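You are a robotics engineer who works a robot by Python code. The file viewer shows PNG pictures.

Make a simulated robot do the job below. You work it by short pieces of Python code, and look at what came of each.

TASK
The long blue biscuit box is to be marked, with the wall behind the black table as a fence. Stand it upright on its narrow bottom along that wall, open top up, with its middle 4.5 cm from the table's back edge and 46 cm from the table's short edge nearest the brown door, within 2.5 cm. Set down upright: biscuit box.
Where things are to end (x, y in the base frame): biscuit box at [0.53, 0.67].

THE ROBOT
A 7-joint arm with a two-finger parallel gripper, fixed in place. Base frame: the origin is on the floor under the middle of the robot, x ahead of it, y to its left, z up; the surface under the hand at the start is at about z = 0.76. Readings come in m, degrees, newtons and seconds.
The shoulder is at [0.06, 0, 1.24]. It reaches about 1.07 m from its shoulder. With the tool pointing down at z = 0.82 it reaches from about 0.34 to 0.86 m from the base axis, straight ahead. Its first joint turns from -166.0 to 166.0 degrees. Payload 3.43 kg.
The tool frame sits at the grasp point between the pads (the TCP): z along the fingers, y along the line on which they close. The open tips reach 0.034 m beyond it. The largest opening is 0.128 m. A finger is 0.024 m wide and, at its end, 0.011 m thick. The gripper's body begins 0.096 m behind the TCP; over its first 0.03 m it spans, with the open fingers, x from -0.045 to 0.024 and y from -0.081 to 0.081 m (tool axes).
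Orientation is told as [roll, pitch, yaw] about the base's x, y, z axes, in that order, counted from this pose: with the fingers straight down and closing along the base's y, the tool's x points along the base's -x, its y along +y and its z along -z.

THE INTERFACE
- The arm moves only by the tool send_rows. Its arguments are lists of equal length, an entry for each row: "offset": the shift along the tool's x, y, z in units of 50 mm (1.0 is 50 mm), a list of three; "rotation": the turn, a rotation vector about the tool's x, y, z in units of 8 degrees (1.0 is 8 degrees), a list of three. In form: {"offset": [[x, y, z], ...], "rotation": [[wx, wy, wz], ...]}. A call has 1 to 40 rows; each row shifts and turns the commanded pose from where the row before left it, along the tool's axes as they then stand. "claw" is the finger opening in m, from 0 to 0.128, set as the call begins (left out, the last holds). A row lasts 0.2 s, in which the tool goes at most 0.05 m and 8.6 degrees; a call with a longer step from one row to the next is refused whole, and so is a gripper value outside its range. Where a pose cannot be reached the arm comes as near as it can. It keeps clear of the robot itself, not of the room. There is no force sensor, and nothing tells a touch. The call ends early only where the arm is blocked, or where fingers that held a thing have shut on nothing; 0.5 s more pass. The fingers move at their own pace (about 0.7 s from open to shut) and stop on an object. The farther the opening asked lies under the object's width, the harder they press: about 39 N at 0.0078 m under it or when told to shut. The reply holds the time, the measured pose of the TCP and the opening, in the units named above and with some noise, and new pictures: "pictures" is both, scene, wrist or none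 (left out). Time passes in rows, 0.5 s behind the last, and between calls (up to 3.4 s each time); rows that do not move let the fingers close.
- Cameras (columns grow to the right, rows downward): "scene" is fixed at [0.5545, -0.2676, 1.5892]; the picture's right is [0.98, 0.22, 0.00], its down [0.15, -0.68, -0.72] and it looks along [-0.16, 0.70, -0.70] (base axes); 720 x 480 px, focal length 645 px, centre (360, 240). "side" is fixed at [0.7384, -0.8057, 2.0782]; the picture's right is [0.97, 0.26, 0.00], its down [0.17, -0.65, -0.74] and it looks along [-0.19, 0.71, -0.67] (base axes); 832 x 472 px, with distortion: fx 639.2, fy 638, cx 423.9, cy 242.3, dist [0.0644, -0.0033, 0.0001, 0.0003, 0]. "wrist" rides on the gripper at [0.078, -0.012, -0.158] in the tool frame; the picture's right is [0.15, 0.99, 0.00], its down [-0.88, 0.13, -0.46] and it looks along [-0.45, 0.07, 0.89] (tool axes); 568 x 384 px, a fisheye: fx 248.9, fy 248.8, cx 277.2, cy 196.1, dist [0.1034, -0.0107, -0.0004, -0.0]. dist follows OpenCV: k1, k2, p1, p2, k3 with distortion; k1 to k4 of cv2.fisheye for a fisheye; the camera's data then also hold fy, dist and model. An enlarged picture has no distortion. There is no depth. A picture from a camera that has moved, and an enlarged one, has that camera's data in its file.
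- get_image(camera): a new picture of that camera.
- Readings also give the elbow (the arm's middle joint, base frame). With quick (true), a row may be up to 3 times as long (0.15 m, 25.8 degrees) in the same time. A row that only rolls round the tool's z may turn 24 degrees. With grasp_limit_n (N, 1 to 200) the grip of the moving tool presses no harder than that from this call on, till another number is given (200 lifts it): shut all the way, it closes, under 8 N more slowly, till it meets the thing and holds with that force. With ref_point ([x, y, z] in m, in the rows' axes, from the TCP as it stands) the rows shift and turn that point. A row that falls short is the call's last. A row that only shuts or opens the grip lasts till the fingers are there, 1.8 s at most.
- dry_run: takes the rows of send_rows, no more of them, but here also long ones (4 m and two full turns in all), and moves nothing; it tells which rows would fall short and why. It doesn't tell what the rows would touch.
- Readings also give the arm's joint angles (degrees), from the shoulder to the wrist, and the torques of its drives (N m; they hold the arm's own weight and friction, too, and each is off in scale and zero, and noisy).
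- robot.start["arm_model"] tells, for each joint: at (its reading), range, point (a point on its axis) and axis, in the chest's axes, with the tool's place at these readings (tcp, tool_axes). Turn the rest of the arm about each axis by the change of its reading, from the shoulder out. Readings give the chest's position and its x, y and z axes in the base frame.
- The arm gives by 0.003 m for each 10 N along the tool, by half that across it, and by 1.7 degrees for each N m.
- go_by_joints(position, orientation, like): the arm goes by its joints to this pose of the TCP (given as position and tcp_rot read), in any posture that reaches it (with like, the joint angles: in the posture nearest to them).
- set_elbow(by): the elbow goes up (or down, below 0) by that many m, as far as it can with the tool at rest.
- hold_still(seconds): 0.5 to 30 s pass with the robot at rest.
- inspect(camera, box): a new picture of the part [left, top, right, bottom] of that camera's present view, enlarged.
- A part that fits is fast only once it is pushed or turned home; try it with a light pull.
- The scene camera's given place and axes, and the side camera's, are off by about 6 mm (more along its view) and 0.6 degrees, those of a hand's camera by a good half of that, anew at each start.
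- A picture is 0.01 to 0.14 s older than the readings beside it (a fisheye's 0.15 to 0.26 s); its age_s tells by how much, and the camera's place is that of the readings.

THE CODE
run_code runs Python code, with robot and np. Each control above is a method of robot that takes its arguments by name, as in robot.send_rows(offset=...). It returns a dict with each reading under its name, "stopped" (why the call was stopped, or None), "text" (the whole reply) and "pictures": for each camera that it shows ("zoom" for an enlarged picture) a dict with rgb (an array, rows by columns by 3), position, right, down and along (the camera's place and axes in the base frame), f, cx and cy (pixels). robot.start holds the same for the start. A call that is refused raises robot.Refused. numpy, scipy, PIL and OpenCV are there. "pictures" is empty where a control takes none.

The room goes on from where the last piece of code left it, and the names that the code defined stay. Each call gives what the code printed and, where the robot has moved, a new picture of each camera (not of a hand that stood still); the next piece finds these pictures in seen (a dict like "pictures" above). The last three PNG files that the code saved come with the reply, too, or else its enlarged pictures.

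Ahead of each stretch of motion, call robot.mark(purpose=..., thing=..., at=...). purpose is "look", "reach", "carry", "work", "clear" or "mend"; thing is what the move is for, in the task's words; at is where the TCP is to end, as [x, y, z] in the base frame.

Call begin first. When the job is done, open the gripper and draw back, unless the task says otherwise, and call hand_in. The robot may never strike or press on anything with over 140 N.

Request:
begin()

```text
The code runs in /workdir/runs/start0.
time: 0.0
position: [0.4428, 0.3378, 1.0324]
tcp_rot: [0.1, 0.0, 0.0]
opening: 0.1279
joint angles: [11.6, 99.4, -91.0, 114.6, -81.9, 85.2, -77.4]
joint torques: [0.25, 26.72, 12.17, -1.36, -0.31, 0.23, 0.13]
elbow: [0.4878, -0.0449, 1.3109]
chest position: [0.0603, -0.0008, 1.2402]
chest axes: [[1.0, 0.0004, 0.0001], [-0.0004, 1.0, 0.0], [-0.0001, 0.0, 1.0]]
at 0 s; pictures: scene, wrist, side
```

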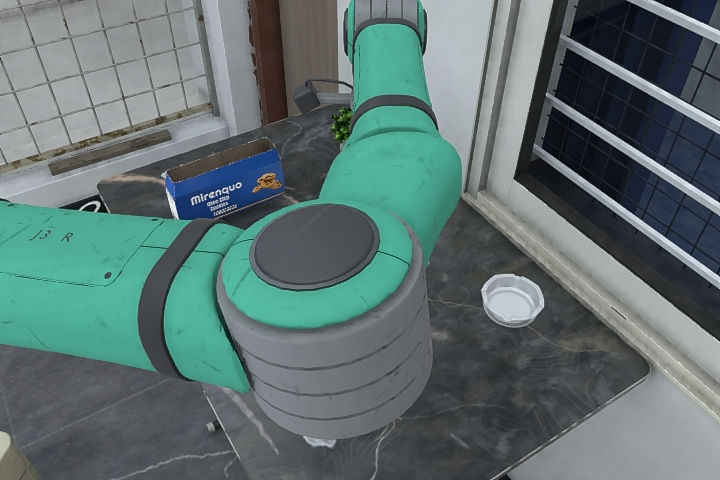

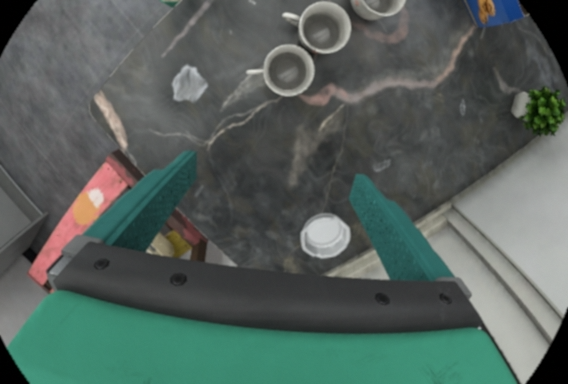

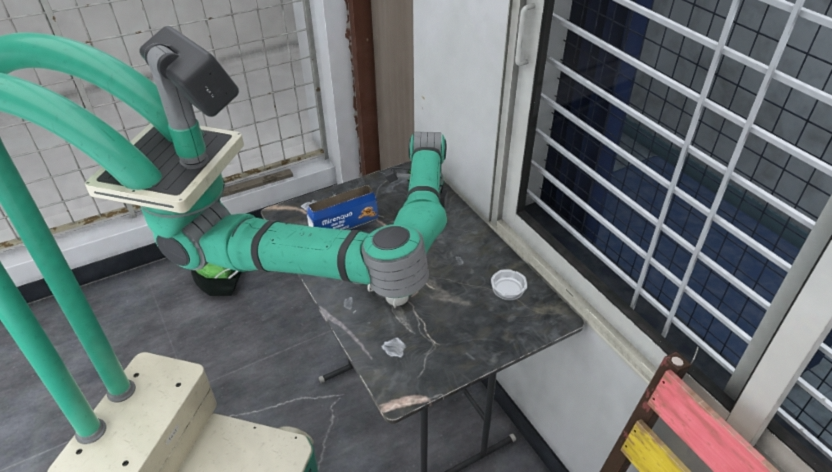

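```python
s=robot.start
print(s.keys())
print(s['arm_model'])
for k,p in s['pictures'].items():
    print(k,{a:b for a,b in p.items() if a!='rgb'})
z1=robot.inspect(camera='scene',box=[140,110,320,230])
z2=robot.inspect(camera='side',box=[280,160,420,250])
z3=robot.inspect(camera='side',box=[240,120,600,430])
print(z1['text'])
```

```text
dict_keys(['stopped', 'text', 'time', 'position', 'tcp_rot', 'opening', 'joint angles', 'joint torques', 'elbow', 'chest position', 'chest axes', 'pictures', 'arm_model'])
{'at': [11.62, 99.38, -91.05, 114.63, -81.89, 85.17, -77.44], 'range': [[-164.0, 164.0], [-84.0, 124.0], [-147.0, 147.0], [2.0, 147.0], [-164.0, 164.0], [-115.0, 115.0], [-172.0, 172.0]], 'point': [[0.0001, 0.0, 0.1002], [0.0001, 0.0, 0.0002], [0.1261, -0.026, 0.0214], [0.4284, -0.0467, 0.0702], [0.4407, 0.0824, 0.0655], [0.3838, 0.3373, 0.0435], [0.3838, 0.3373, -0.0265]], 'axis': [[-0.0001, 0.0, -1.0], [-0.2015, -0.9795, 0.0], [0.9664, -0.1988, 0.1629], [-0.1559, 0.0507, 0.9865], [-0.2169, 0.9725, -0.0842], [-0.976, -0.2177, 0.0], [0.0, 0.0, -1.0]], 'slides': [False, False, False, False, False, False, False], 'tcp': [0.3838, 0.3373, -0.2075], 'tool_axes': [[-1.0, -0.0002, 0.0], [-0.0002, 1.0, 0.0], [0.0, 0.0, -1.0]]}
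scene {'position': array([ 0.5545, -0.2676,  1.5892]), 'right': array([0.9751, 0.2218, 0.    ]), 'down': array([ 0.1544, -0.6785, -0.7182]), 'along': array([-0.1593,  0.7003, -0.6959]), 'f': 644.7, 'cx': 360.0, 'cy': 240.0, 'age_s': 0.128}
wrist {'position': array([0.3659, 0.3257, 1.1902]), 'right': array([-0.1476,  0.989 ,  0.0011]), 'down': array([0.8809, 0.1309, 0.4548]), 'along': array([ 0.4497,  0.0682, -0.8906]), 'f': 248.9, 'cx': 277.2, 'cy': 196.1, 'fy': 248.8, 'dist': array([ 0.1034, -0.0107, -0.0004, -0.    ]), 'model': 'fisheye', 'age_s': 0.182}
side {'position': array([ 0.7384, -0.8057,  2.0782]), 'right': array([0.9656, 0.2599, 0.    ]), 'down': array([ 0.1747, -0.6492, -0.7403]), 'along': array([-0.1924,  0.7148, -0.6723]), 'f': 639.2, 'cx': 423.9, 'cy': 242.3, 'fy': 638.0, 'dist': array([ 0.0644, -0.0033,  0.0001,  0.0003,  0.    ]), 'model': 'radial', 'age_s': 0.068}
4.00 times; it has an f, cx and cy of its own
at 0 s; pictures: 002_zoom.png, 003_zoom.png, 004_zoom.png
```

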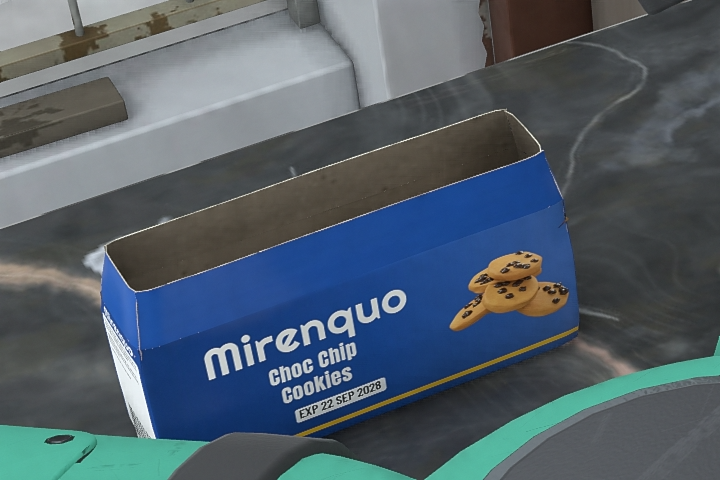

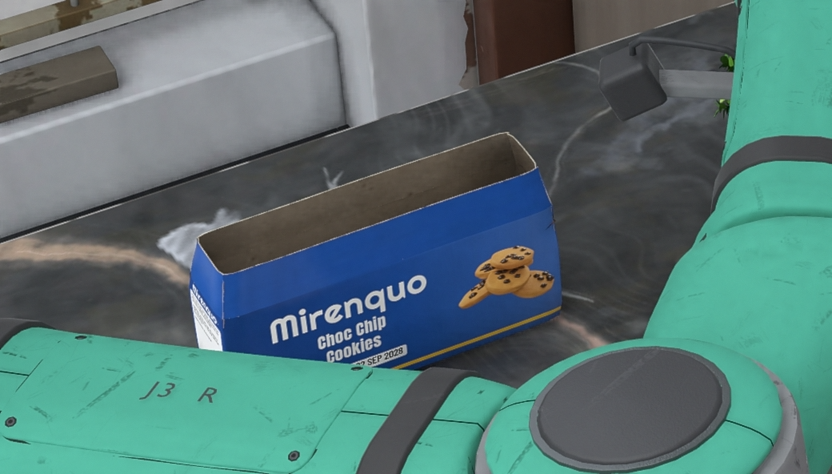

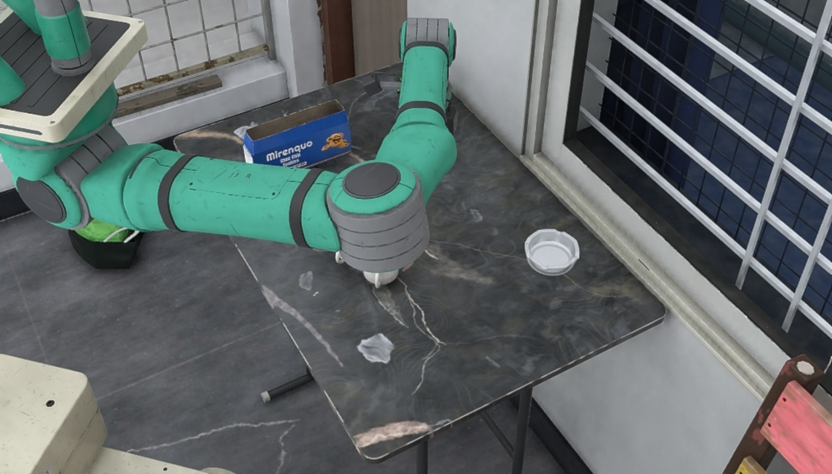

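```python
import cv2
from PIL import Image, ImageDraw
def proj(p,P):
    P=np.asarray(P,float); d=P-p['position']
    x=d@p['right'];y=d@p['down'];z=d@p['along']
    fy=p.get('fy',p['f']); m=p.get('model')
    if m=='fisheye':
        r=np.hypot(x,y); th=np.arctan2(r,z);k=p['dist']
        td=th*(1+k[0]*th**2+k[1]*th**4+k[2]*th**6+k[3]*th**8)
        a=x/np.maximum(r,1e-9)*td;b=y/np.maximum(r,1e-9)*td
    else:
        a=x/z;b=y/z
        if m=='radial':
            k1,k2,p1,p2,k3=p['dist'];r2=a*a+b*b;g=1+k1*r2+k2*r2**2+k3*r2**3
            a,b=a*g+2*p1*a*b+p2*(r2+2*a*a), b*g+p1*(r2+2*b*b)+2*p2*a*b
    return np.stack([p['cx']+p['f']*a,p['cy']+fy*b],-1)
def ray(p,uv):
    fy=p.get('fy',p['f']); m=p.get('model')
    K=np.array([[p['f'],0,p['cx']],[0,fy,p['cy']],[0,0,1.]])
    a=(uv[0]-p['cx'])/p['f'];b=(uv[1]-p['cy'])/fy
    if m=='fisheye':
        td=np.hypot(a,b);k=p['dist'];th=td
        for i in range(50): th=td/(1+k[0]*th**2+k[1]*th**4+k[2]*th**6+k[3]*th**8)
        v=np.array([np.sin(th)*a/td,np.sin(th)*b/td,np.cos(th)])
    elif m=='radial':
        q=cv2.undistortPoints(np.array([[uv]],float),K,np.array(p['dist']))[0,0];v=np.array([q[0],q[1],1])
    else: v=np.array([a,b,1])
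    d=v[0]*p['right']+v[1]*p['down']+v[2]*p['along']
    return d/np.linalg.norm(d)
def onz(p,uv,z):
    d=ray(p,uv);return p['position']+d*(z-p['position'][2])/d[2]
def tri(obs):
    A=np.zeros((3,3));b=np.zeros(3)
    for p,uv in obs:
        d=ray(p,uv);M=np.eye(3)-np.outer(d,d);A+=M;b+=M@p['position']
    X=np.linalg.solve(A,b);return X,[np.round(proj(p,X)-uv,1) for p,uv in obs]
def ortho(p,z,name,xr=(-0.15,1.0),yr=(-0.15,1.2),sc=750):
    xs=np.arange(xr[0],xr[1],1/sc);ys=np.arange(yr[1],yr[0],-1/sc)
    X,Y=np.meshgrid(xs,ys);uv=proj(p,np.stack([X,Y,np.full_like(X,z)],-1)).astype(np.float32)
    im=Image.fromarray(cv2.remap(np.ascontiguousarray(p['rgb']),uv[...,0],uv[...,1],cv2.INTER_CUBIC));d=ImageDraw.Draw(im)
    for x in np.arange(np.ceil(xr[0]*10)/10,xr[1],.1):
        for y in np.arange(np.ceil(yr[0]*10)/10,yr[1],.1):
            u=(x-xr[0])*sc;v=(yr[1]-y)*sc;d.ellipse([u-1.5,v-1.5,u+1.5,v+1.5],fill='yellow');d.text((u+2,v),f'{x:.1f},{y:.1f}',fill='yellow')
    u=(0.53-xr[0])*sc;v=(yr[1]-.67)*sc;d.ellipse([u-4,v-4,u+4,v+4],fill='red')
    im.save(name)
P0=s['pictures']
ortho(P0['scene'],.76,'o_scene.png');ortho(z3['pictures']['zoom'],.76,'o_side.png');ortho(P0['wrist'],.76,'o_wrist.png')
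A=z1['pictures']['zoom'];B=z2['pictures']['zoom']
np.set_printoptions(precision=4,suppress=True)
for n,a,b in [('top back left',(105,245),(198,237)),('top front left',(136,292),(223,275)),('top back right',(505,109),(507,132)),('top front right',(543,151),(537,167)),('bottom front right',(578,338),(561,315)),('crease FL',(141,350),(224,318)),('crease FR',(563,201),(551,207))]:
    print(n,tri([(A,a),(B,b)]))
print(onz(A,(578,338),.76),onz(B,(561,315),.76))
```

```text
top back left (array([0.0329, 0.5175, 0.8997]), [array([-0.3,  1.4]), array([ 0.3, -0.9])])
top front left (array([0.0562, 0.4957, 0.8949]), [array([-0.3,  1.9]), array([ 0.3, -1.2])])
top back right (array([0.1676, 0.6546, 0.8984]), [array([0. , 0.1]), array([-0. ,  0.2])])
top front right (array([0.1936, 0.6307, 0.8959]), [array([ 0.2, -0. ]), array([-0.2,  0.2])])
bottom front right (array([0.2312, 0.5537, 0.8558]), [array([ 0.2, -0.4]), array([-0.2,  0.5])])
crease FL (array([0.0567, 0.488 , 0.8696]), [array([-0. ,  0.9]), array([ 0. , -0.5])])
crease FR (array([0.2051, 0.6189, 0.8782]), [array([-0.1,  0.2]), array([0.1, 0.1])])
[0.189  0.6606 0.76  ] [0.1914 0.6606 0.76  ]
at 0 s; pictures: o_scene.png, o_side.png, o_wrist.png
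```

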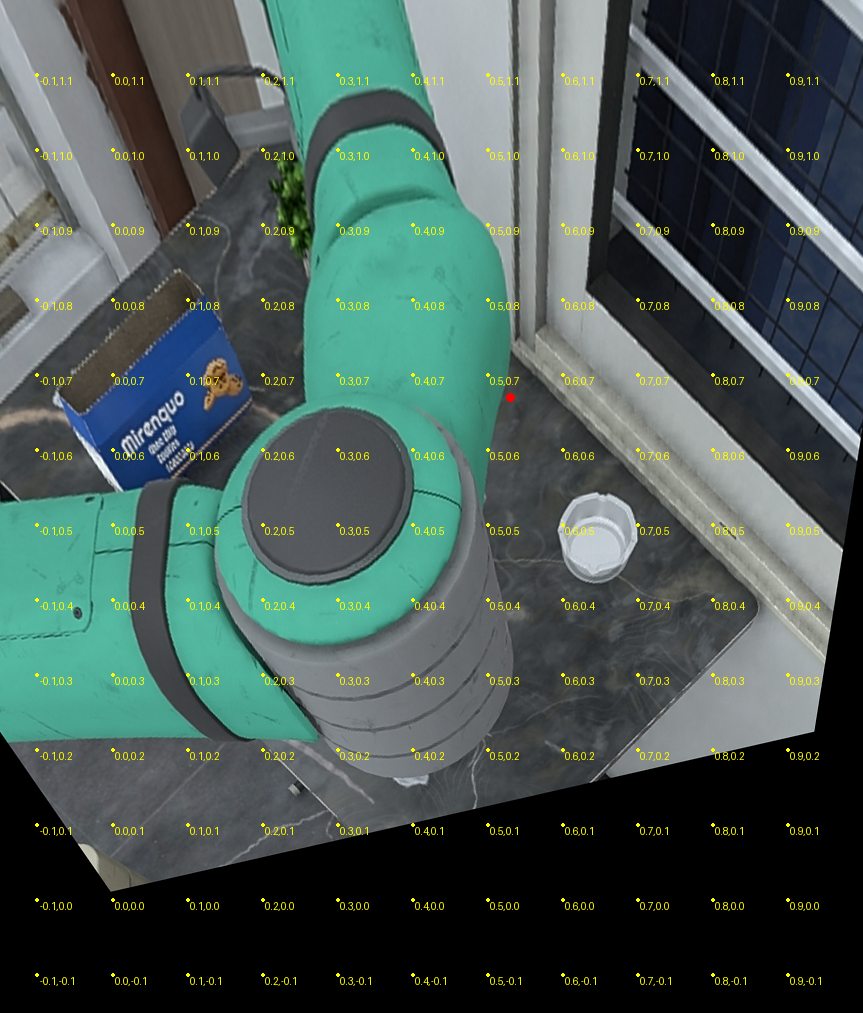

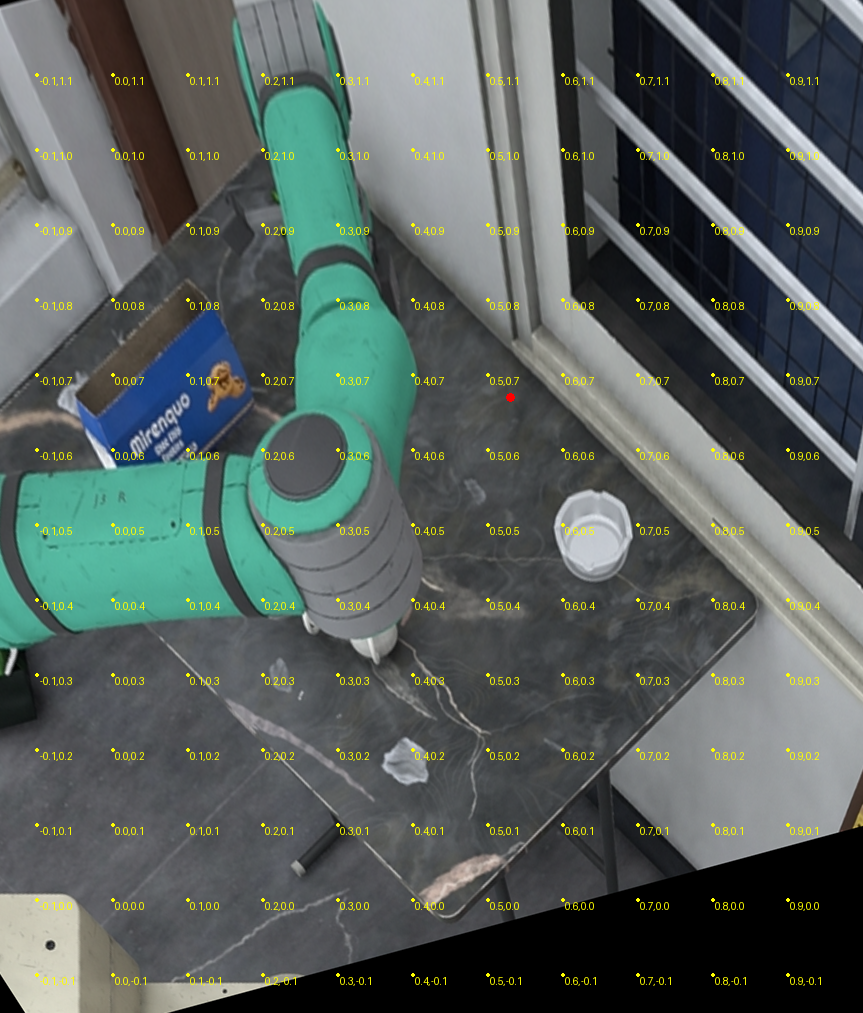

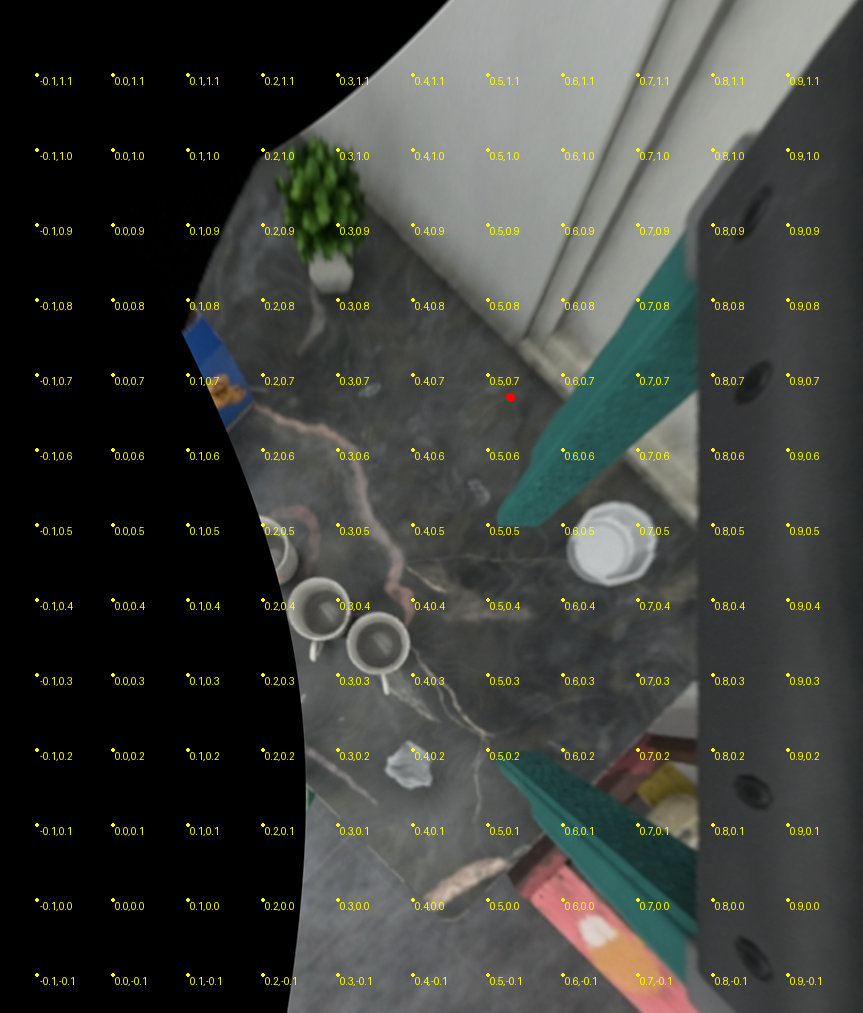

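```python
z4=robot.inspect(camera='side',box=[420,130,620,340])
z5=robot.inspect(camera='scene',box=[420,120,690,400])
z6=robot.inspect(camera='wrist',box=[380,60,568,290])
```

```text
at 0 s; pictures: 005_zoom.png, 006_zoom.png, 007_zoom.png
```

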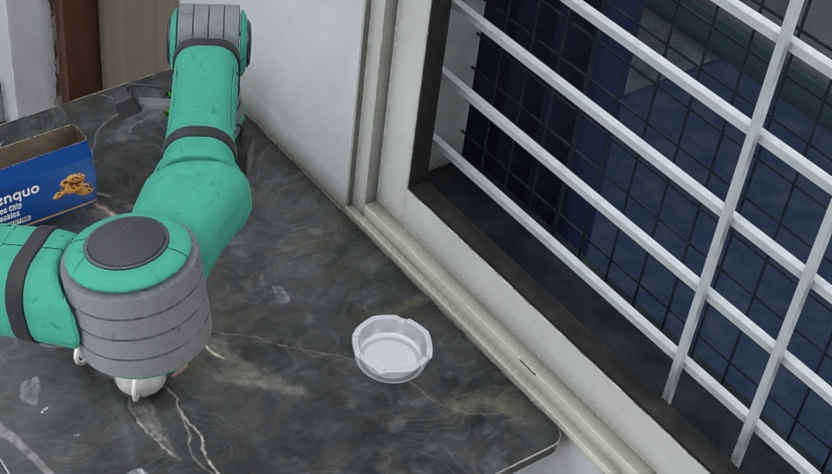

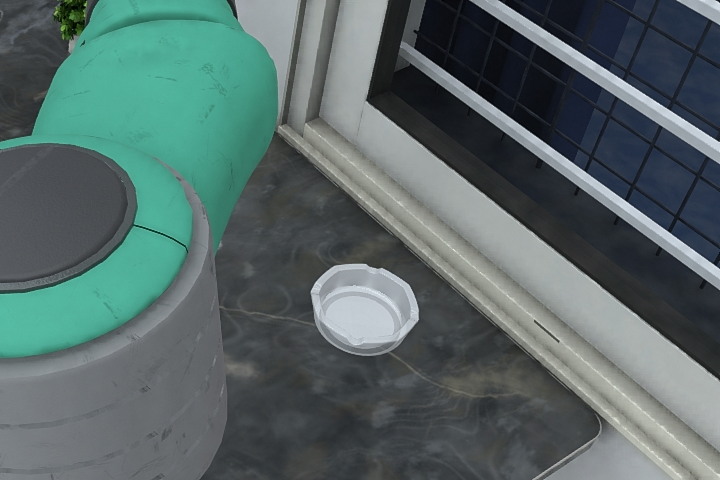

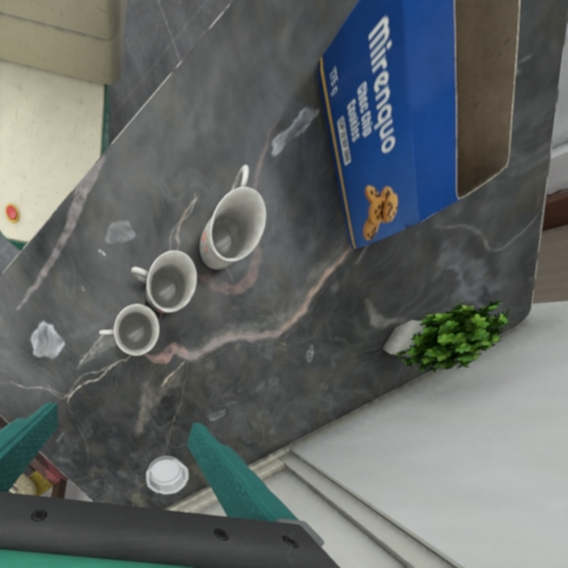

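```python
z7=robot.inspect(camera='side',box=[360,300,660,472])
z8=robot.inspect(camera='side',box=[340,0,700,240])
z9=robot.inspect(camera='scene',box=[70,50,380,250])
```

```text
at 0 s; pictures: 008_zoom.png, 009_zoom.png, 010_zoom.png
```

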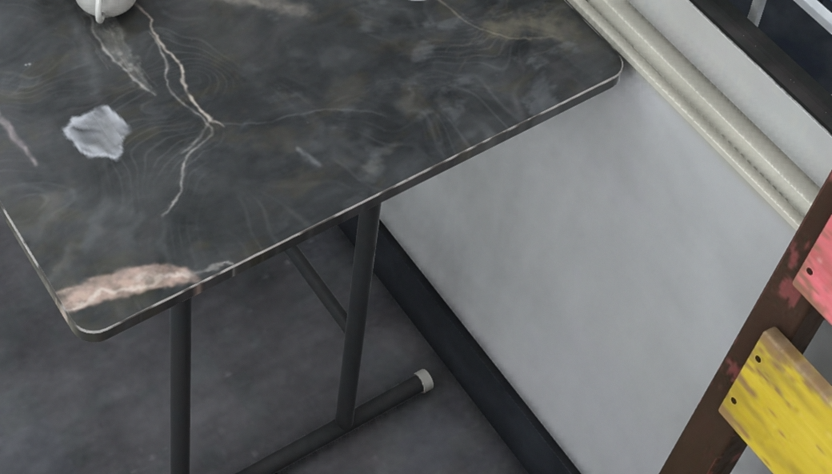

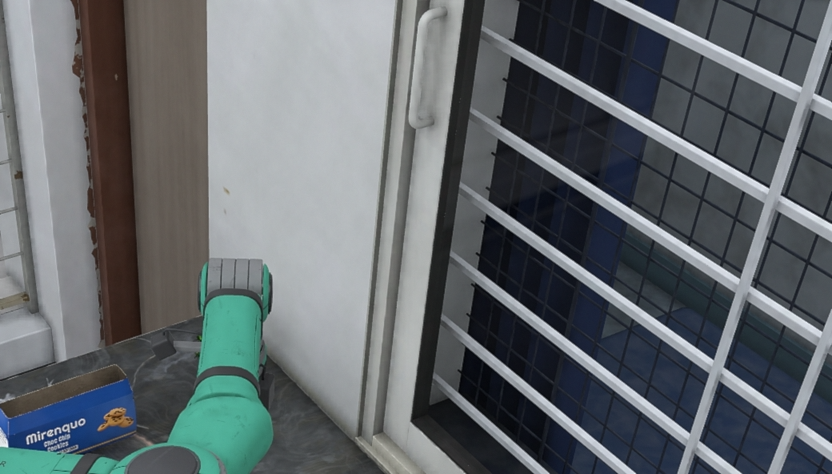

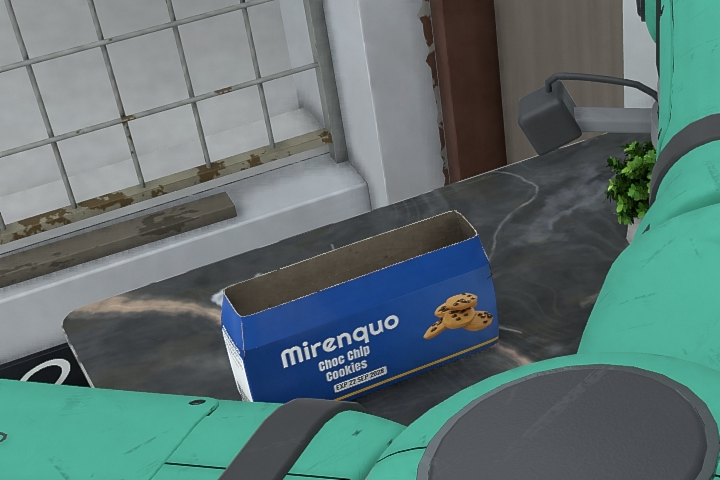

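```python
W=z6['pictures']['zoom'];print({a:b for a,b in W.items() if a!='rgb'})
for n,a,b,w in [('top back right',(505,109),(507,132),(508,165)),('top front right',(543,151),(537,167),(458,199)),('bottom front right',(578,338),(561,315),(354,249))]:
    print(n,tri([(A,a),(B,b),(W,w)]))
print('bottom FL',onz(W,(319,62),.76),'FR',onz(W,(354,249),.76))
S4=z4['pictures']['zoom'];S5=z5['pictures']['zoom'];S7=z7['pictures']['zoom'];S8=z8['pictures']['zoom'];S9=z9['pictures']['zoom']
print('frame corner',tri([(S4,(346,208)),(S5,(277,128)),(W,(291,449))]))
print('back edge side',[onz(S4,u,.76) for u in [(250,118),(300,167),(345,211),(450,318),(555,424)]])
print('back edge scene',[onz(S5,u,.76) for u in [(278,134),(440,276),(595,411)]])
print('back edge wrist',[onz(W,u,.76) for u in [(291,446),(400,386),(500,332),(180,504)]])
print('far edge scene',[onz(S9,u,.76) for u in [(75,310),(370,211),(600,135)]])
print('far edge wrist',[onz(W,u,.76) for u in [(533,300),(548,170),(565,20)]])
print('wall foot',[onz(S7,u,0) for u in [(376,275),(525,470)]])
ortho(W,.76,'o_w.png')
z10=robot.inspect(camera='wrist',box=[440,0,540,60])
Image.fromarray(z10['pictures']['zoom']['rgb']).save('w10.png')
```

```text
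{'position': array([0.3659, 0.3257, 1.1902]), 'right': array([-0.1476,  0.989 ,  0.0011]), 'down': array([0.8809, 0.1309, 0.4548]), 'along': array([ 0.4497,  0.0682, -0.8906]), 'f': 206.0, 'cx': 126.2, 'cy': 441.5, 'age_s': 0.182}
top back right (array([0.1534, 0.6896, 0.8721]), [array([1.1, 0.4]), array([-1. , -2.6]), array([-3. ,  1.1])])
top front right (array([0.1804, 0.6645, 0.8693]), [array([1., 1.]), array([-0.9, -1.5]), array([-1. ,  0.4])])
bottom front right (array([0.1835, 0.6785, 0.7439]), [array([2.9, 0.5]), array([-2. , -0.3]), array([ 0. , -0.2])])
bottom FL [0.0393 0.5131 0.76  ] FR [0.1902 0.6659 0.76  ]
frame corner (array([0.5357, 0.7299, 0.7723]), [array([ 0.2, -1.8]), array([ 2.5, -3.2]), array([-2.9, -2.1])])
back edge side [array([0.3541, 0.9097, 0.76  ]), array([0.4523, 0.8135, 0.76  ]), array([0.5342, 0.7336, 0.76  ]), array([0.7057, 0.559 , 0.76  ]), array([0.8524, 0.4112, 0.76  ])]
back edge scene [array([0.5356, 0.7278, 0.76  ]), array([0.7199, 0.5428, 0.76  ]), array([0.858 , 0.4053, 0.76  ])]
back edge wrist [array([0.5375, 0.7473, 0.76  ]), array([0.3728, 0.8987, 0.76  ]), array([0.2569, 1.0082, 0.76  ]), array([0.7538, 0.5351, 0.76  ])]
far edge scene [array([-0.1879,  0.6214,  0.76  ]), array([0.0108, 0.8202, 0.76  ]), array([0.1902, 0.9971, 0.76  ])]
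far edge wrist [array([0.2058, 1.0176, 0.76  ]), array([0.0728, 0.8811, 0.76  ]), array([-0.0284,  0.7768,  0.76  ])]
wall foot [array([0.6339, 0.6174, 0.    ]), array([0.8662, 0.3832, 0.    ])]
at 0 s; pictures: o_w.png, w10.png
```

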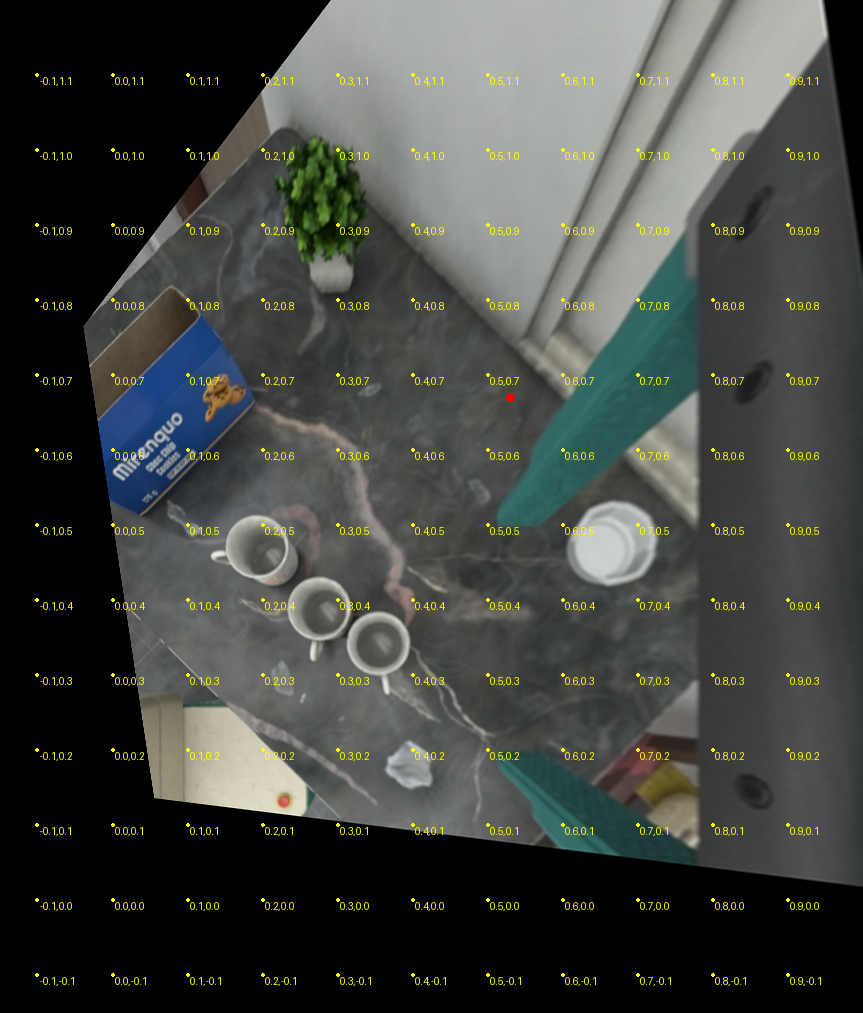

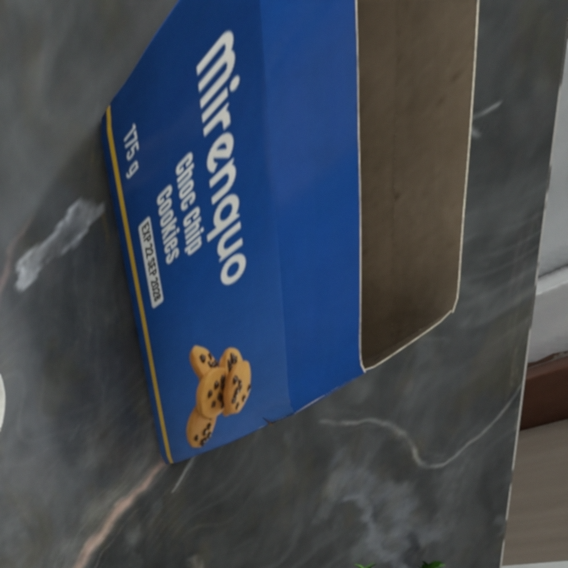

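```python
a1=robot.inspect(camera='scene',box=[140,150,260,230])['pictures']['zoom']
a2=robot.inspect(camera='scene',box=[200,125,320,205])['pictures']['zoom']
a3=robot.inspect(camera='wrist',box=[420,0,568,110])['pictures']['zoom']
print({a:b for a,b in a3.items() if a!='rgb'})
```

```text
{'position': array([0.3659, 0.3257, 1.1902]), 'right': array([-0.1476,  0.989 ,  0.0011]), 'down': array([0.8809, 0.1309, 0.4548]), 'along': array([ 0.4497,  0.0682, -0.8906]), 'f': 323.3, 'cx': -125.5, 'cy': 693.2, 'age_s': 0.182}
at 0 s; pictures: 012_zoom.png, 013_zoom.png, 014_zoom.png
```

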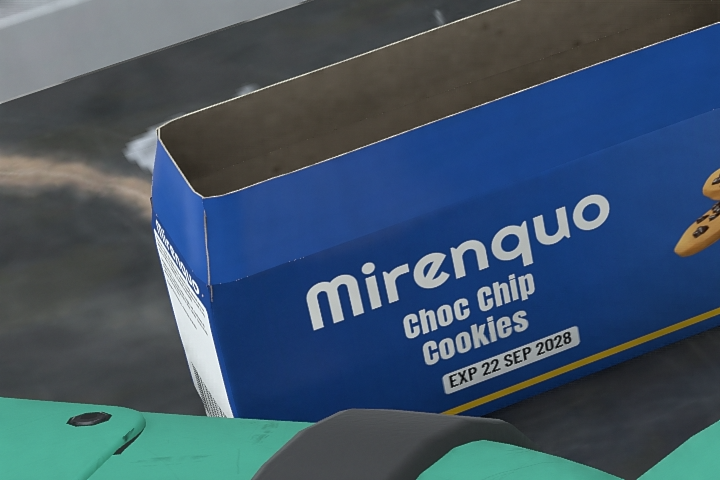

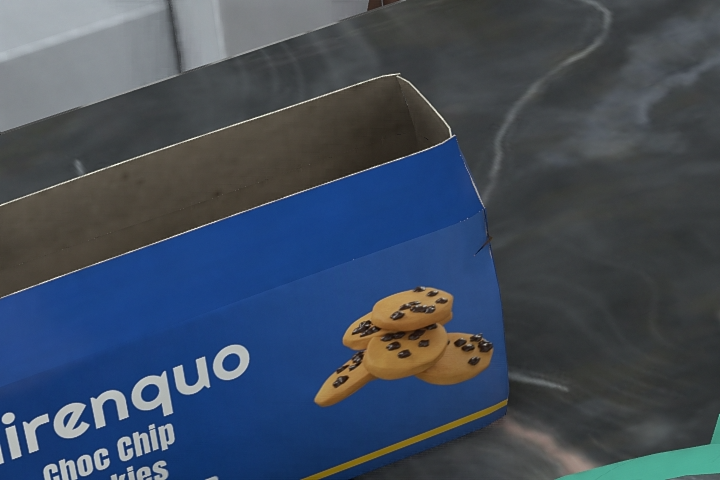

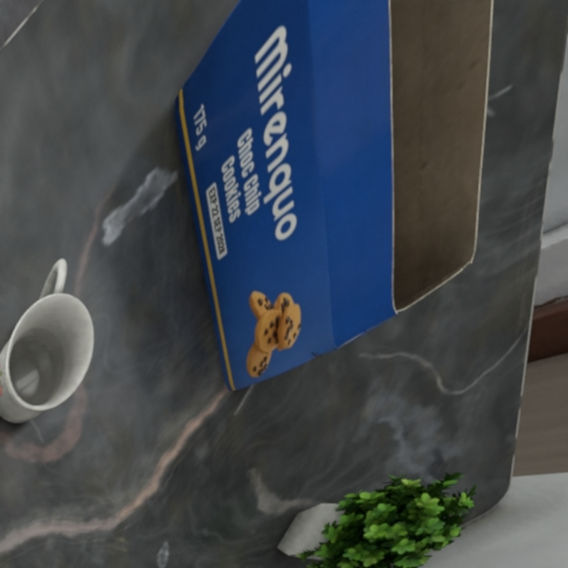

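```python
from scipy.optimize import least_squares
from scipy.spatial.transform import Rotation as Rot, Slerp
def adj(p,d):
    q=dict(p);R=Rot.from_rotvec(d[3:]).as_matrix()
    q['position']=p['position']+d[:3]
    for k in('right','down','along'):q[k]=R@p[k]
    return q
def corner(b,sx,sy,lev):
    x,y,z,yaw,L,Wd,H1,H2,L2,W2=b
    l,w,h=[(L,Wd,0),(L,Wd,H1),(L2,W2,H2)][lev]
    c,s_=np.cos(yaw),np.sin(yaw)
    return np.array([x+c*sx*l/2-s_*sy*w/2,y+s_*sx*l/2+c*sy*w/2,z+h])
# sx=+1 far(right) end ; sy=-1 front
obs=[(0,a1,(-1,1,2),(158,127)),(0,a1,(-1,-1,2),(203,198)),(0,a1,(-1,-1,1),(210,286)),(0,a1,(-1,1,1),(151,203)),
(0,a2,(1,1,2),(398,73)),(0,a2,(1,-1,2),(455,136)),(0,a2,(1,-1,1),(485,208)),(0,a2,(1,-1,0),(507,416)),
(1,B,(-1,1,2),(198,237)),(1,B,(-1,-1,2),(223,275)),(1,B,(1,1,2),(507,132)),(1,B,(1,-1,2),(537,167)),(1,B,(1,-1,0),(561,315)),(1,B,(1,-1,1),(551,207)),
(2,a3,(1,1,2),(474,263)),(2,a3,(1,-1,2),(396,314)),(2,a3,(1,-1,1),(336,348)),(2,a3,(1,-1,0),(228,390)),(2,a3,(-1,-1,0),(177,97))]
free=[[(0,a2,(567,389)),(1,B,(592,300)),(2,a3,(236,413))],[(0,S5,(277,128)),(1,S4,(346,208)),(2,W,(291,449))]]
sig=np.array([[.005]*3+[.008]*3,[.005]*3+[.008]*3,[.003]*3+[.005]*3])
def res(v):
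    b=v[:10];d=v[10:28].reshape(3,6);r=[]
    for c,p,k,uv in obs:r+=list((proj(adj(p,d[c]),corner(b,*k))-uv)/2)
    for i,f in enumerate(free):
        for c,p,uv in f:r+=list((proj(adj(p,d[c]),v[28+3*i:31+3*i])-uv)/2)
    r+=list((d/sig).ravel());r.append((b[2]-.76)/.005)
    return np.array(r)
v0=np.r_[.1,.61,.76,.785,.21,.05,.085,.115,.2,.037,np.zeros(18),.2,.67,.76,.535,.73,.77]
o=least_squares(res,v0);print(o.x[:10],np.degrees(o.x[3]));print(o.x[10:28].reshape(3,6),o.x[28:]);print(np.sqrt(np.diag(np.linalg.inv(o.jac.T@o.jac)))[:10]);print(np.round(o.fun,1))
box0=o.x[:10].copy();dcam=o.x[10:28].reshape(3,6)
f1=robot.inspect(camera='wrist',box=[130,110,430,310])['pictures']['zoom']
```

```text
[0.1026 0.5995 0.7648 0.7824 0.2094 0.0467 0.0846 0.113  0.1972 0.0393] 44.8285600035658
[[ 0.      0.001  -0.0019  0.0014 -0.002  -0.0004]
 [ 0.0006 -0.0014  0.0018 -0.0003  0.0018 -0.0022]
 [-0.0002  0.0001 -0.0017 -0.001  -0.0011  0.0006]] [0.2076 0.677  0.7628 0.5362 0.7363 0.765 ]
[0.0041 0.0049 0.0037 0.0061 0.0013 0.0011 0.0009 0.001  0.0011 0.0007]
[-0.4 -0.1  0.7  0.  -1.   0.5  1.  -0.6  0.2  0.  -0.3 -0.1  0.1  0.7
 -0.3 -0.1 -0.9 -0.  -0.   0.   0.4 -0.1  0.3  0.1 -0.7  0.2  0.7 -0.7
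 -0.6 -0.5  0.3 -0.2  0.6  0.4  0.4  0.4 -0.2  0.3 -0.2 -0.3  0.2  0.5
  0.1  0.2  0.5 -0.6 -0.  -0.3 -1.  -1.3  0.   0.2 -0.4  0.2 -0.2 -0.
  0.1 -0.3  0.4 -0.   0.2 -0.3 -0.1  0.  -0.6 -0.2 -0.2  0.1  1. ]
at 0 s; pictures: 015_zoom.png
```

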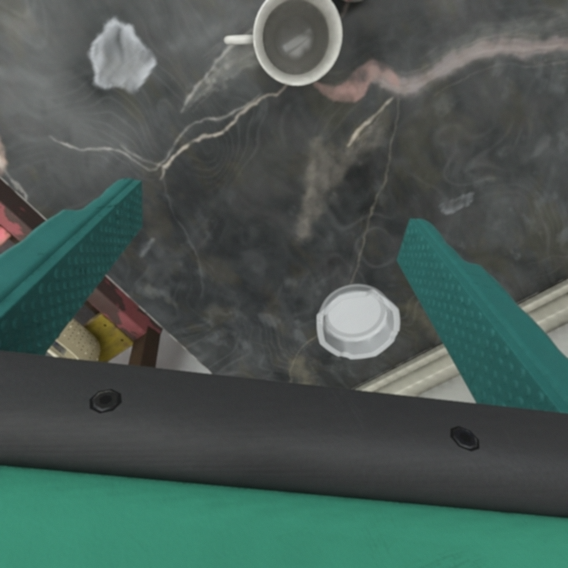

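```python
R0=np.diag([-1.,1,-1])
def Rof(rpy): return Rot.from_euler('xyz',rpy,degrees=True).as_matrix()@R0
def rpyof(R): return Rot.from_matrix(R@R0.T).as_euler('xyz',degrees=True)
p0=np.array(s['position']);Rs=Rof(s['tcp_rot'])
def ontool(p,uv,pos,R,ax,val):
    o_=R.T@(p['position']-pos);d=R.T@ray(p,uv);return o_+d*(val-o_[ax])/d[ax]
for uv in [(411,219),(398,262),(470,402),(568,385)]:print('R',ontool(f1,uv,p0,Rs,1,.064))
for uv in [(142,181),(143,226),(45,354),(0,325)]:print('L',ontool(f1,uv,p0,Rs,1,-.064))
for uv in [(428,221),(465,258),(482,266),(568,345),(122,178),(80,209),(62,211),(0,255)]:print('outer',ontool(f1,uv,p0,Rs,0,.012))
for uv in [(50,280),(85,238),(470,282),(470,305)]:print('rail',ontool(P0['wrist'],uv,p0,Rs,0,.022))
am=s['arm_model']
def fk(q):
    T=np.eye(4);pts=[]
    for i in range(7):
        a=np.array(am['axis'][i]);pt=np.array(am['point'][i]);pts.append(T[:3,:3]@pt+T[:3,3]+np.array(s['chest position']))
        R=Rot.from_rotvec(a/np.linalg.norm(a)*np.radians(q[i]-am['at'][i])).as_matrix();M=np.eye(4);M[:3,:3]=R;M[:3,3]=pt-R@pt;T=T@M
    return T[:3,:3]@np.array(am['tcp'])+T[:3,3]+np.array(s['chest position']),T[:3,:3]@np.array(am['tool_axes']).T,pts
def rows_from(poses,pos,R):
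    off=[];rot=[]
    for p,Q in poses:
        off.append((R.T@(p-pos)/.05).tolist());rot.append((np.degrees(Rot.from_matrix(R.T@Q).as_rotvec())/8).tolist());pos,R=p,Q
    return dict(offset=off,rotation=rot)
def Rz(a):return Rot.from_euler('z',a,degrees=True).as_matrix()
def grasp(b,sx,side,phi=14,depth=.025,lean=None):
    # side=+1: camera on the box's +y (door) side
    Rb=Rz(np.degrees(b[3]));al=np.arctan2((b[4]-b[8])/2,b[7]-b[6]) if lean is None else np.radians(lean)
    dn=np.array([sx*np.sin(al),0,-np.cos(al)]);e=np.array([0,side,0.]);f=np.radians(phi)
    z=dn*np.cos(f)-e*np.sin(f);x=e*np.cos(f)+dn*np.sin(f);R=Rb@np.c_[x,np.cross(z,x),z]
    rim=(corner(b,sx,1,2)+corner(b,sx,-1,2))/2
    return rim+R[:,2]*(depth-.034),R
tgt=np.array([.527,.671])
def placed(b,p,R,ang):
    c=np.r_[b[:2],0];return Rz(ang)@(p-c)+np.r_[tgt,0],Rz(ang)@R
for sx in(1,-1):
  for side in(1,-1):
    g,G=grasp(box0,sx,side);e,E=placed(box0,g,G,90*side)
    up=np.array([0,0,.1])
    r=robot.dry_run(**rows_from([(g-G[:,2]*.07,G),(g,G),(g+up,G),(e+up,E),(e,E)],p0,Rs))
    print(sx,side,g,rpyof(G),e,rpyof(E));print(r['text'])
```

```text
R [0.0127 0.064  0.0279]
R [-0.0109  0.064   0.0269]
R [-0.0138  0.064  -0.0633]
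R [ 0.0188  0.064  -0.0885]
L [ 0.0155 -0.064   0.0193]
L [-0.0071 -0.064   0.0207]
L [-0.0067 -0.064  -0.0707]
L [ 0.0144 -0.064  -0.0855]
outer [0.012  0.0738 0.0305]
outer [ 0.012   0.0761 -0.0089]
outer [ 0.012   0.0808 -0.0146]
outer [ 0.012   0.085  -0.0625]
outer [ 0.012  -0.0764  0.0296]
outer [ 0.012  -0.078  -0.0125]
outer [ 0.012  -0.0828 -0.0165]
outer [ 0.012  -0.0837 -0.0526]
rail [ 0.022  -0.0689 -0.1204]
rail [ 0.022  -0.0702 -0.0999]
rail [ 0.022   0.073  -0.1012]
rail [ 0.022   0.0641 -0.1128]
1 1 [0.1697 0.6692 0.8863] [ 12.5242 -13.6795 -48.1786] [0.4573 0.7381 0.8863] [ 12.5242 -13.6795  41.8214]
every row is in reach
1 -1 [0.1727 0.6661 0.8863] [-12.5242 -13.6795 137.8358] [0.5937 0.6009 0.8863] [-12.5242 -13.6795  47.8358]
would fall short: row 1, 2, 3, 4 (row 1: joint 7 at its end (1 is at the shoulder); short by 0.015 m and 5.0 degrees; another posture of the arm reaches the last pose)
-1 1 [0.0324 0.5328 0.8863] [-12.5242 -13.6795 -42.1642] [0.5937 0.6009 0.8863] [-12.5242 -13.6795  47.8358]
every row is in reach
-1 -1 [0.0355 0.5297 0.8863] [ 12.5242 -13.6795 131.8214] [0.4573 0.7381 0.8863] [ 12.5242 -13.6795  41.8214]
every row is in reach
at 0 s; pictures: scene, wrist, side
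```

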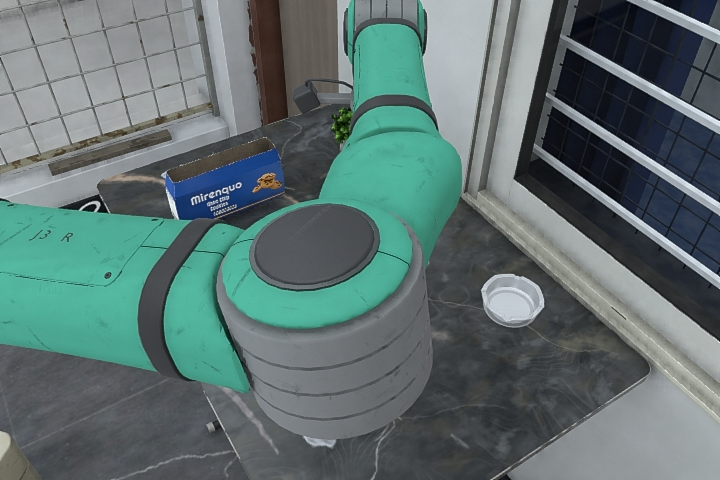

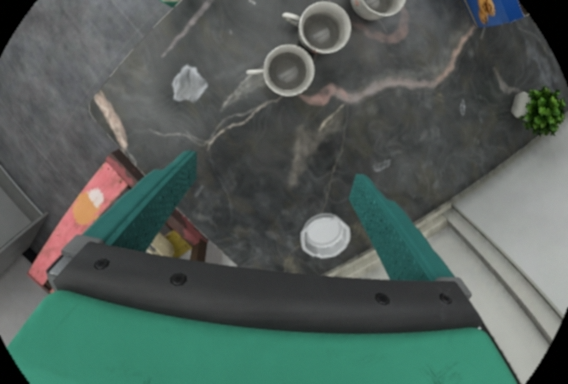

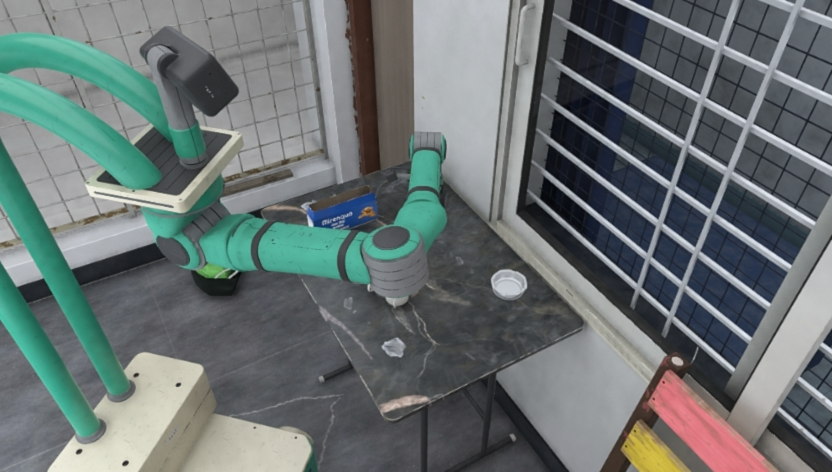

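```python
def bez(C,u):
    C=[np.array(c,float) for c in C]
    while len(C)>1:C=[(1-u)*a+u*b for a,b in zip(C[:-1],C[1:])]
    return C[0]
ss=lambda u:(lambda v:v*v*(3-2*v))(np.clip(u,0,1))
def curve(C,Ra,Rb,n,r0=0,r1=1):
    us=np.linspace(0,1,400);pts=np.array([bez(C,u) for u in us]);L=np.r_[0,np.cumsum(np.linalg.norm(np.diff(pts,axis=0),axis=1))];L/=L[-1]
    sl=Slerp([0,1],Rot.from_matrix([Ra,Rb]))
    return [(bez(C,np.interp(ss(i/n),L,us)),sl(ss((i/n-r0)/(r1-r0))).as_matrix()) for i in range(1,n+1)]
cmd=[p0.copy(),Rs.copy()]
def go(poses,**kw):
    rw=rows_from(poses,*cmd)
    print('max step',np.linalg.norm(rw['offset'],axis=1).max()*.05,np.linalg.norm(rw['rotation'],axis=1).max()*8)
    r=robot.send_rows(**rw,**kw);cmd[:]=[poses[-1][0].copy(),poses[-1][1].copy()]
    print(r['text']);print('cmd',cmd[0],rpyof(cmd[1]));return r
g,G=grasp(box0,1,1)
h=g-G[:,2]*.055
robot.mark(purpose='reach',thing='biscuit box',at=g.tolist())
r1=go(curve([p0,h-G[:,2]*.1,h],Rs,G,16),claw=.04)
```

```text
max step 0.04473520157780649 4.661998413933286
time: 3.7
position: [0.1541, 0.6714, 0.9374]
tcp_rot: [12.4, -13.7, -48.3]
opening: 0.0402
joint angles: [-53.1, 95.7, -106.6, 79.6, -93.8, 88.4, -0.6]
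joint torques: [0.83, 33.56, 10.82, -0.91, -0.55, 0.56, 0.17]
elbow: [0.2881, 0.372, 1.269]
joints allow a turn about the tool's z of: [170.0, -170.0]
chest position: [0.0599, -0.0008, 1.2403]
chest axes: [[1.0, 0.0001, -0.0001], [-0.0001, 1.0, -0.0002], [0.0001, 0.0002, 1.0]]
cmd [0.1523 0.6707 0.9385] [ 12.5242 -13.6795 -48.1786]
at 4 s; pictures: scene, wrist, side
```

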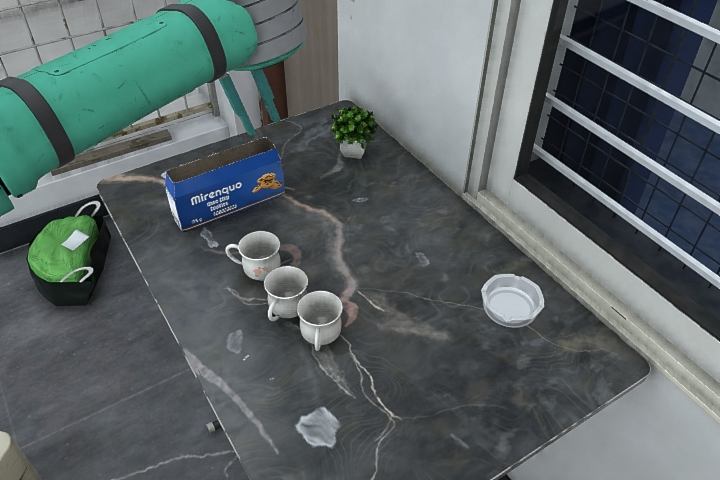

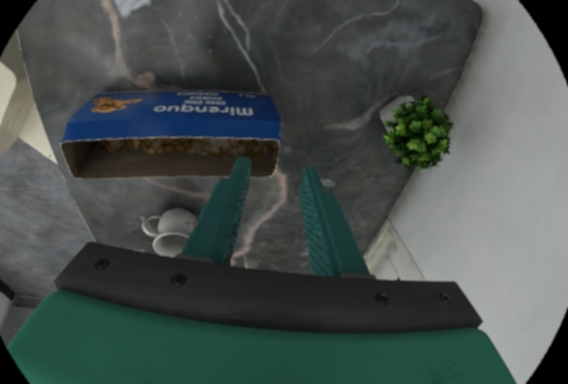

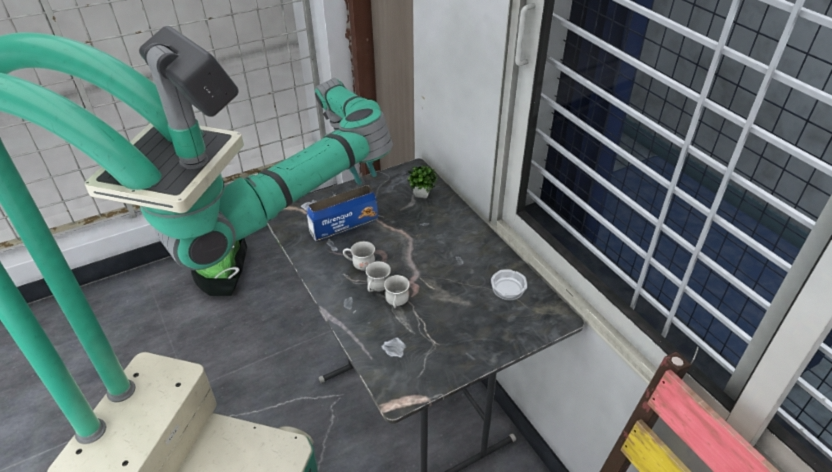

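```python
b1=robot.inspect(camera='wrist',box=[200,70,340,210])['pictures']['zoom']
b2=robot.inspect(camera='wrist',box=[50,60,300,200])['pictures']['zoom']
b3=robot.inspect(camera='scene',box=[140,90,350,235])['pictures']['zoom']
for b in(b1,b2,b3):print({a:c for a,c in b.items() if a!='rgb'})
```

```text
{'position': array([0.0463, 0.724 , 1.0669]), 'right': array([0.5943, 0.7856, 0.172 ]), 'down': array([ 0.5155, -0.5363,  0.6683]), 'along': array([ 0.6172, -0.3084, -0.7238]), 'f': 929.5, 'cx': 314.2, 'cy': 514.2, 'age_s': 0.183}
{'position': array([0.0463, 0.724 , 1.0669]), 'right': array([0.5943, 0.7856, 0.172 ]), 'down': array([ 0.5155, -0.5363,  0.6683]), 'along': array([ 0.6172, -0.3084, -0.7238]), 'f': 414.4, 'cx': 526.9, 'cy': 437.7, 'age_s': 0.183}
{'position': array([ 0.5545, -0.2676,  1.5892]), 'right': array([0.9751, 0.2218, 0.    ]), 'down': array([ 0.1544, -0.6785, -0.7182]), 'along': array([-0.1593,  0.7003, -0.6959]), 'f': 2134.2, 'cx': 740.7, 'cy': 496.6, 'age_s': 0.095}
at 4 s; pictures: 023_zoom.png, 024_zoom.png, 025_zoom.png
```

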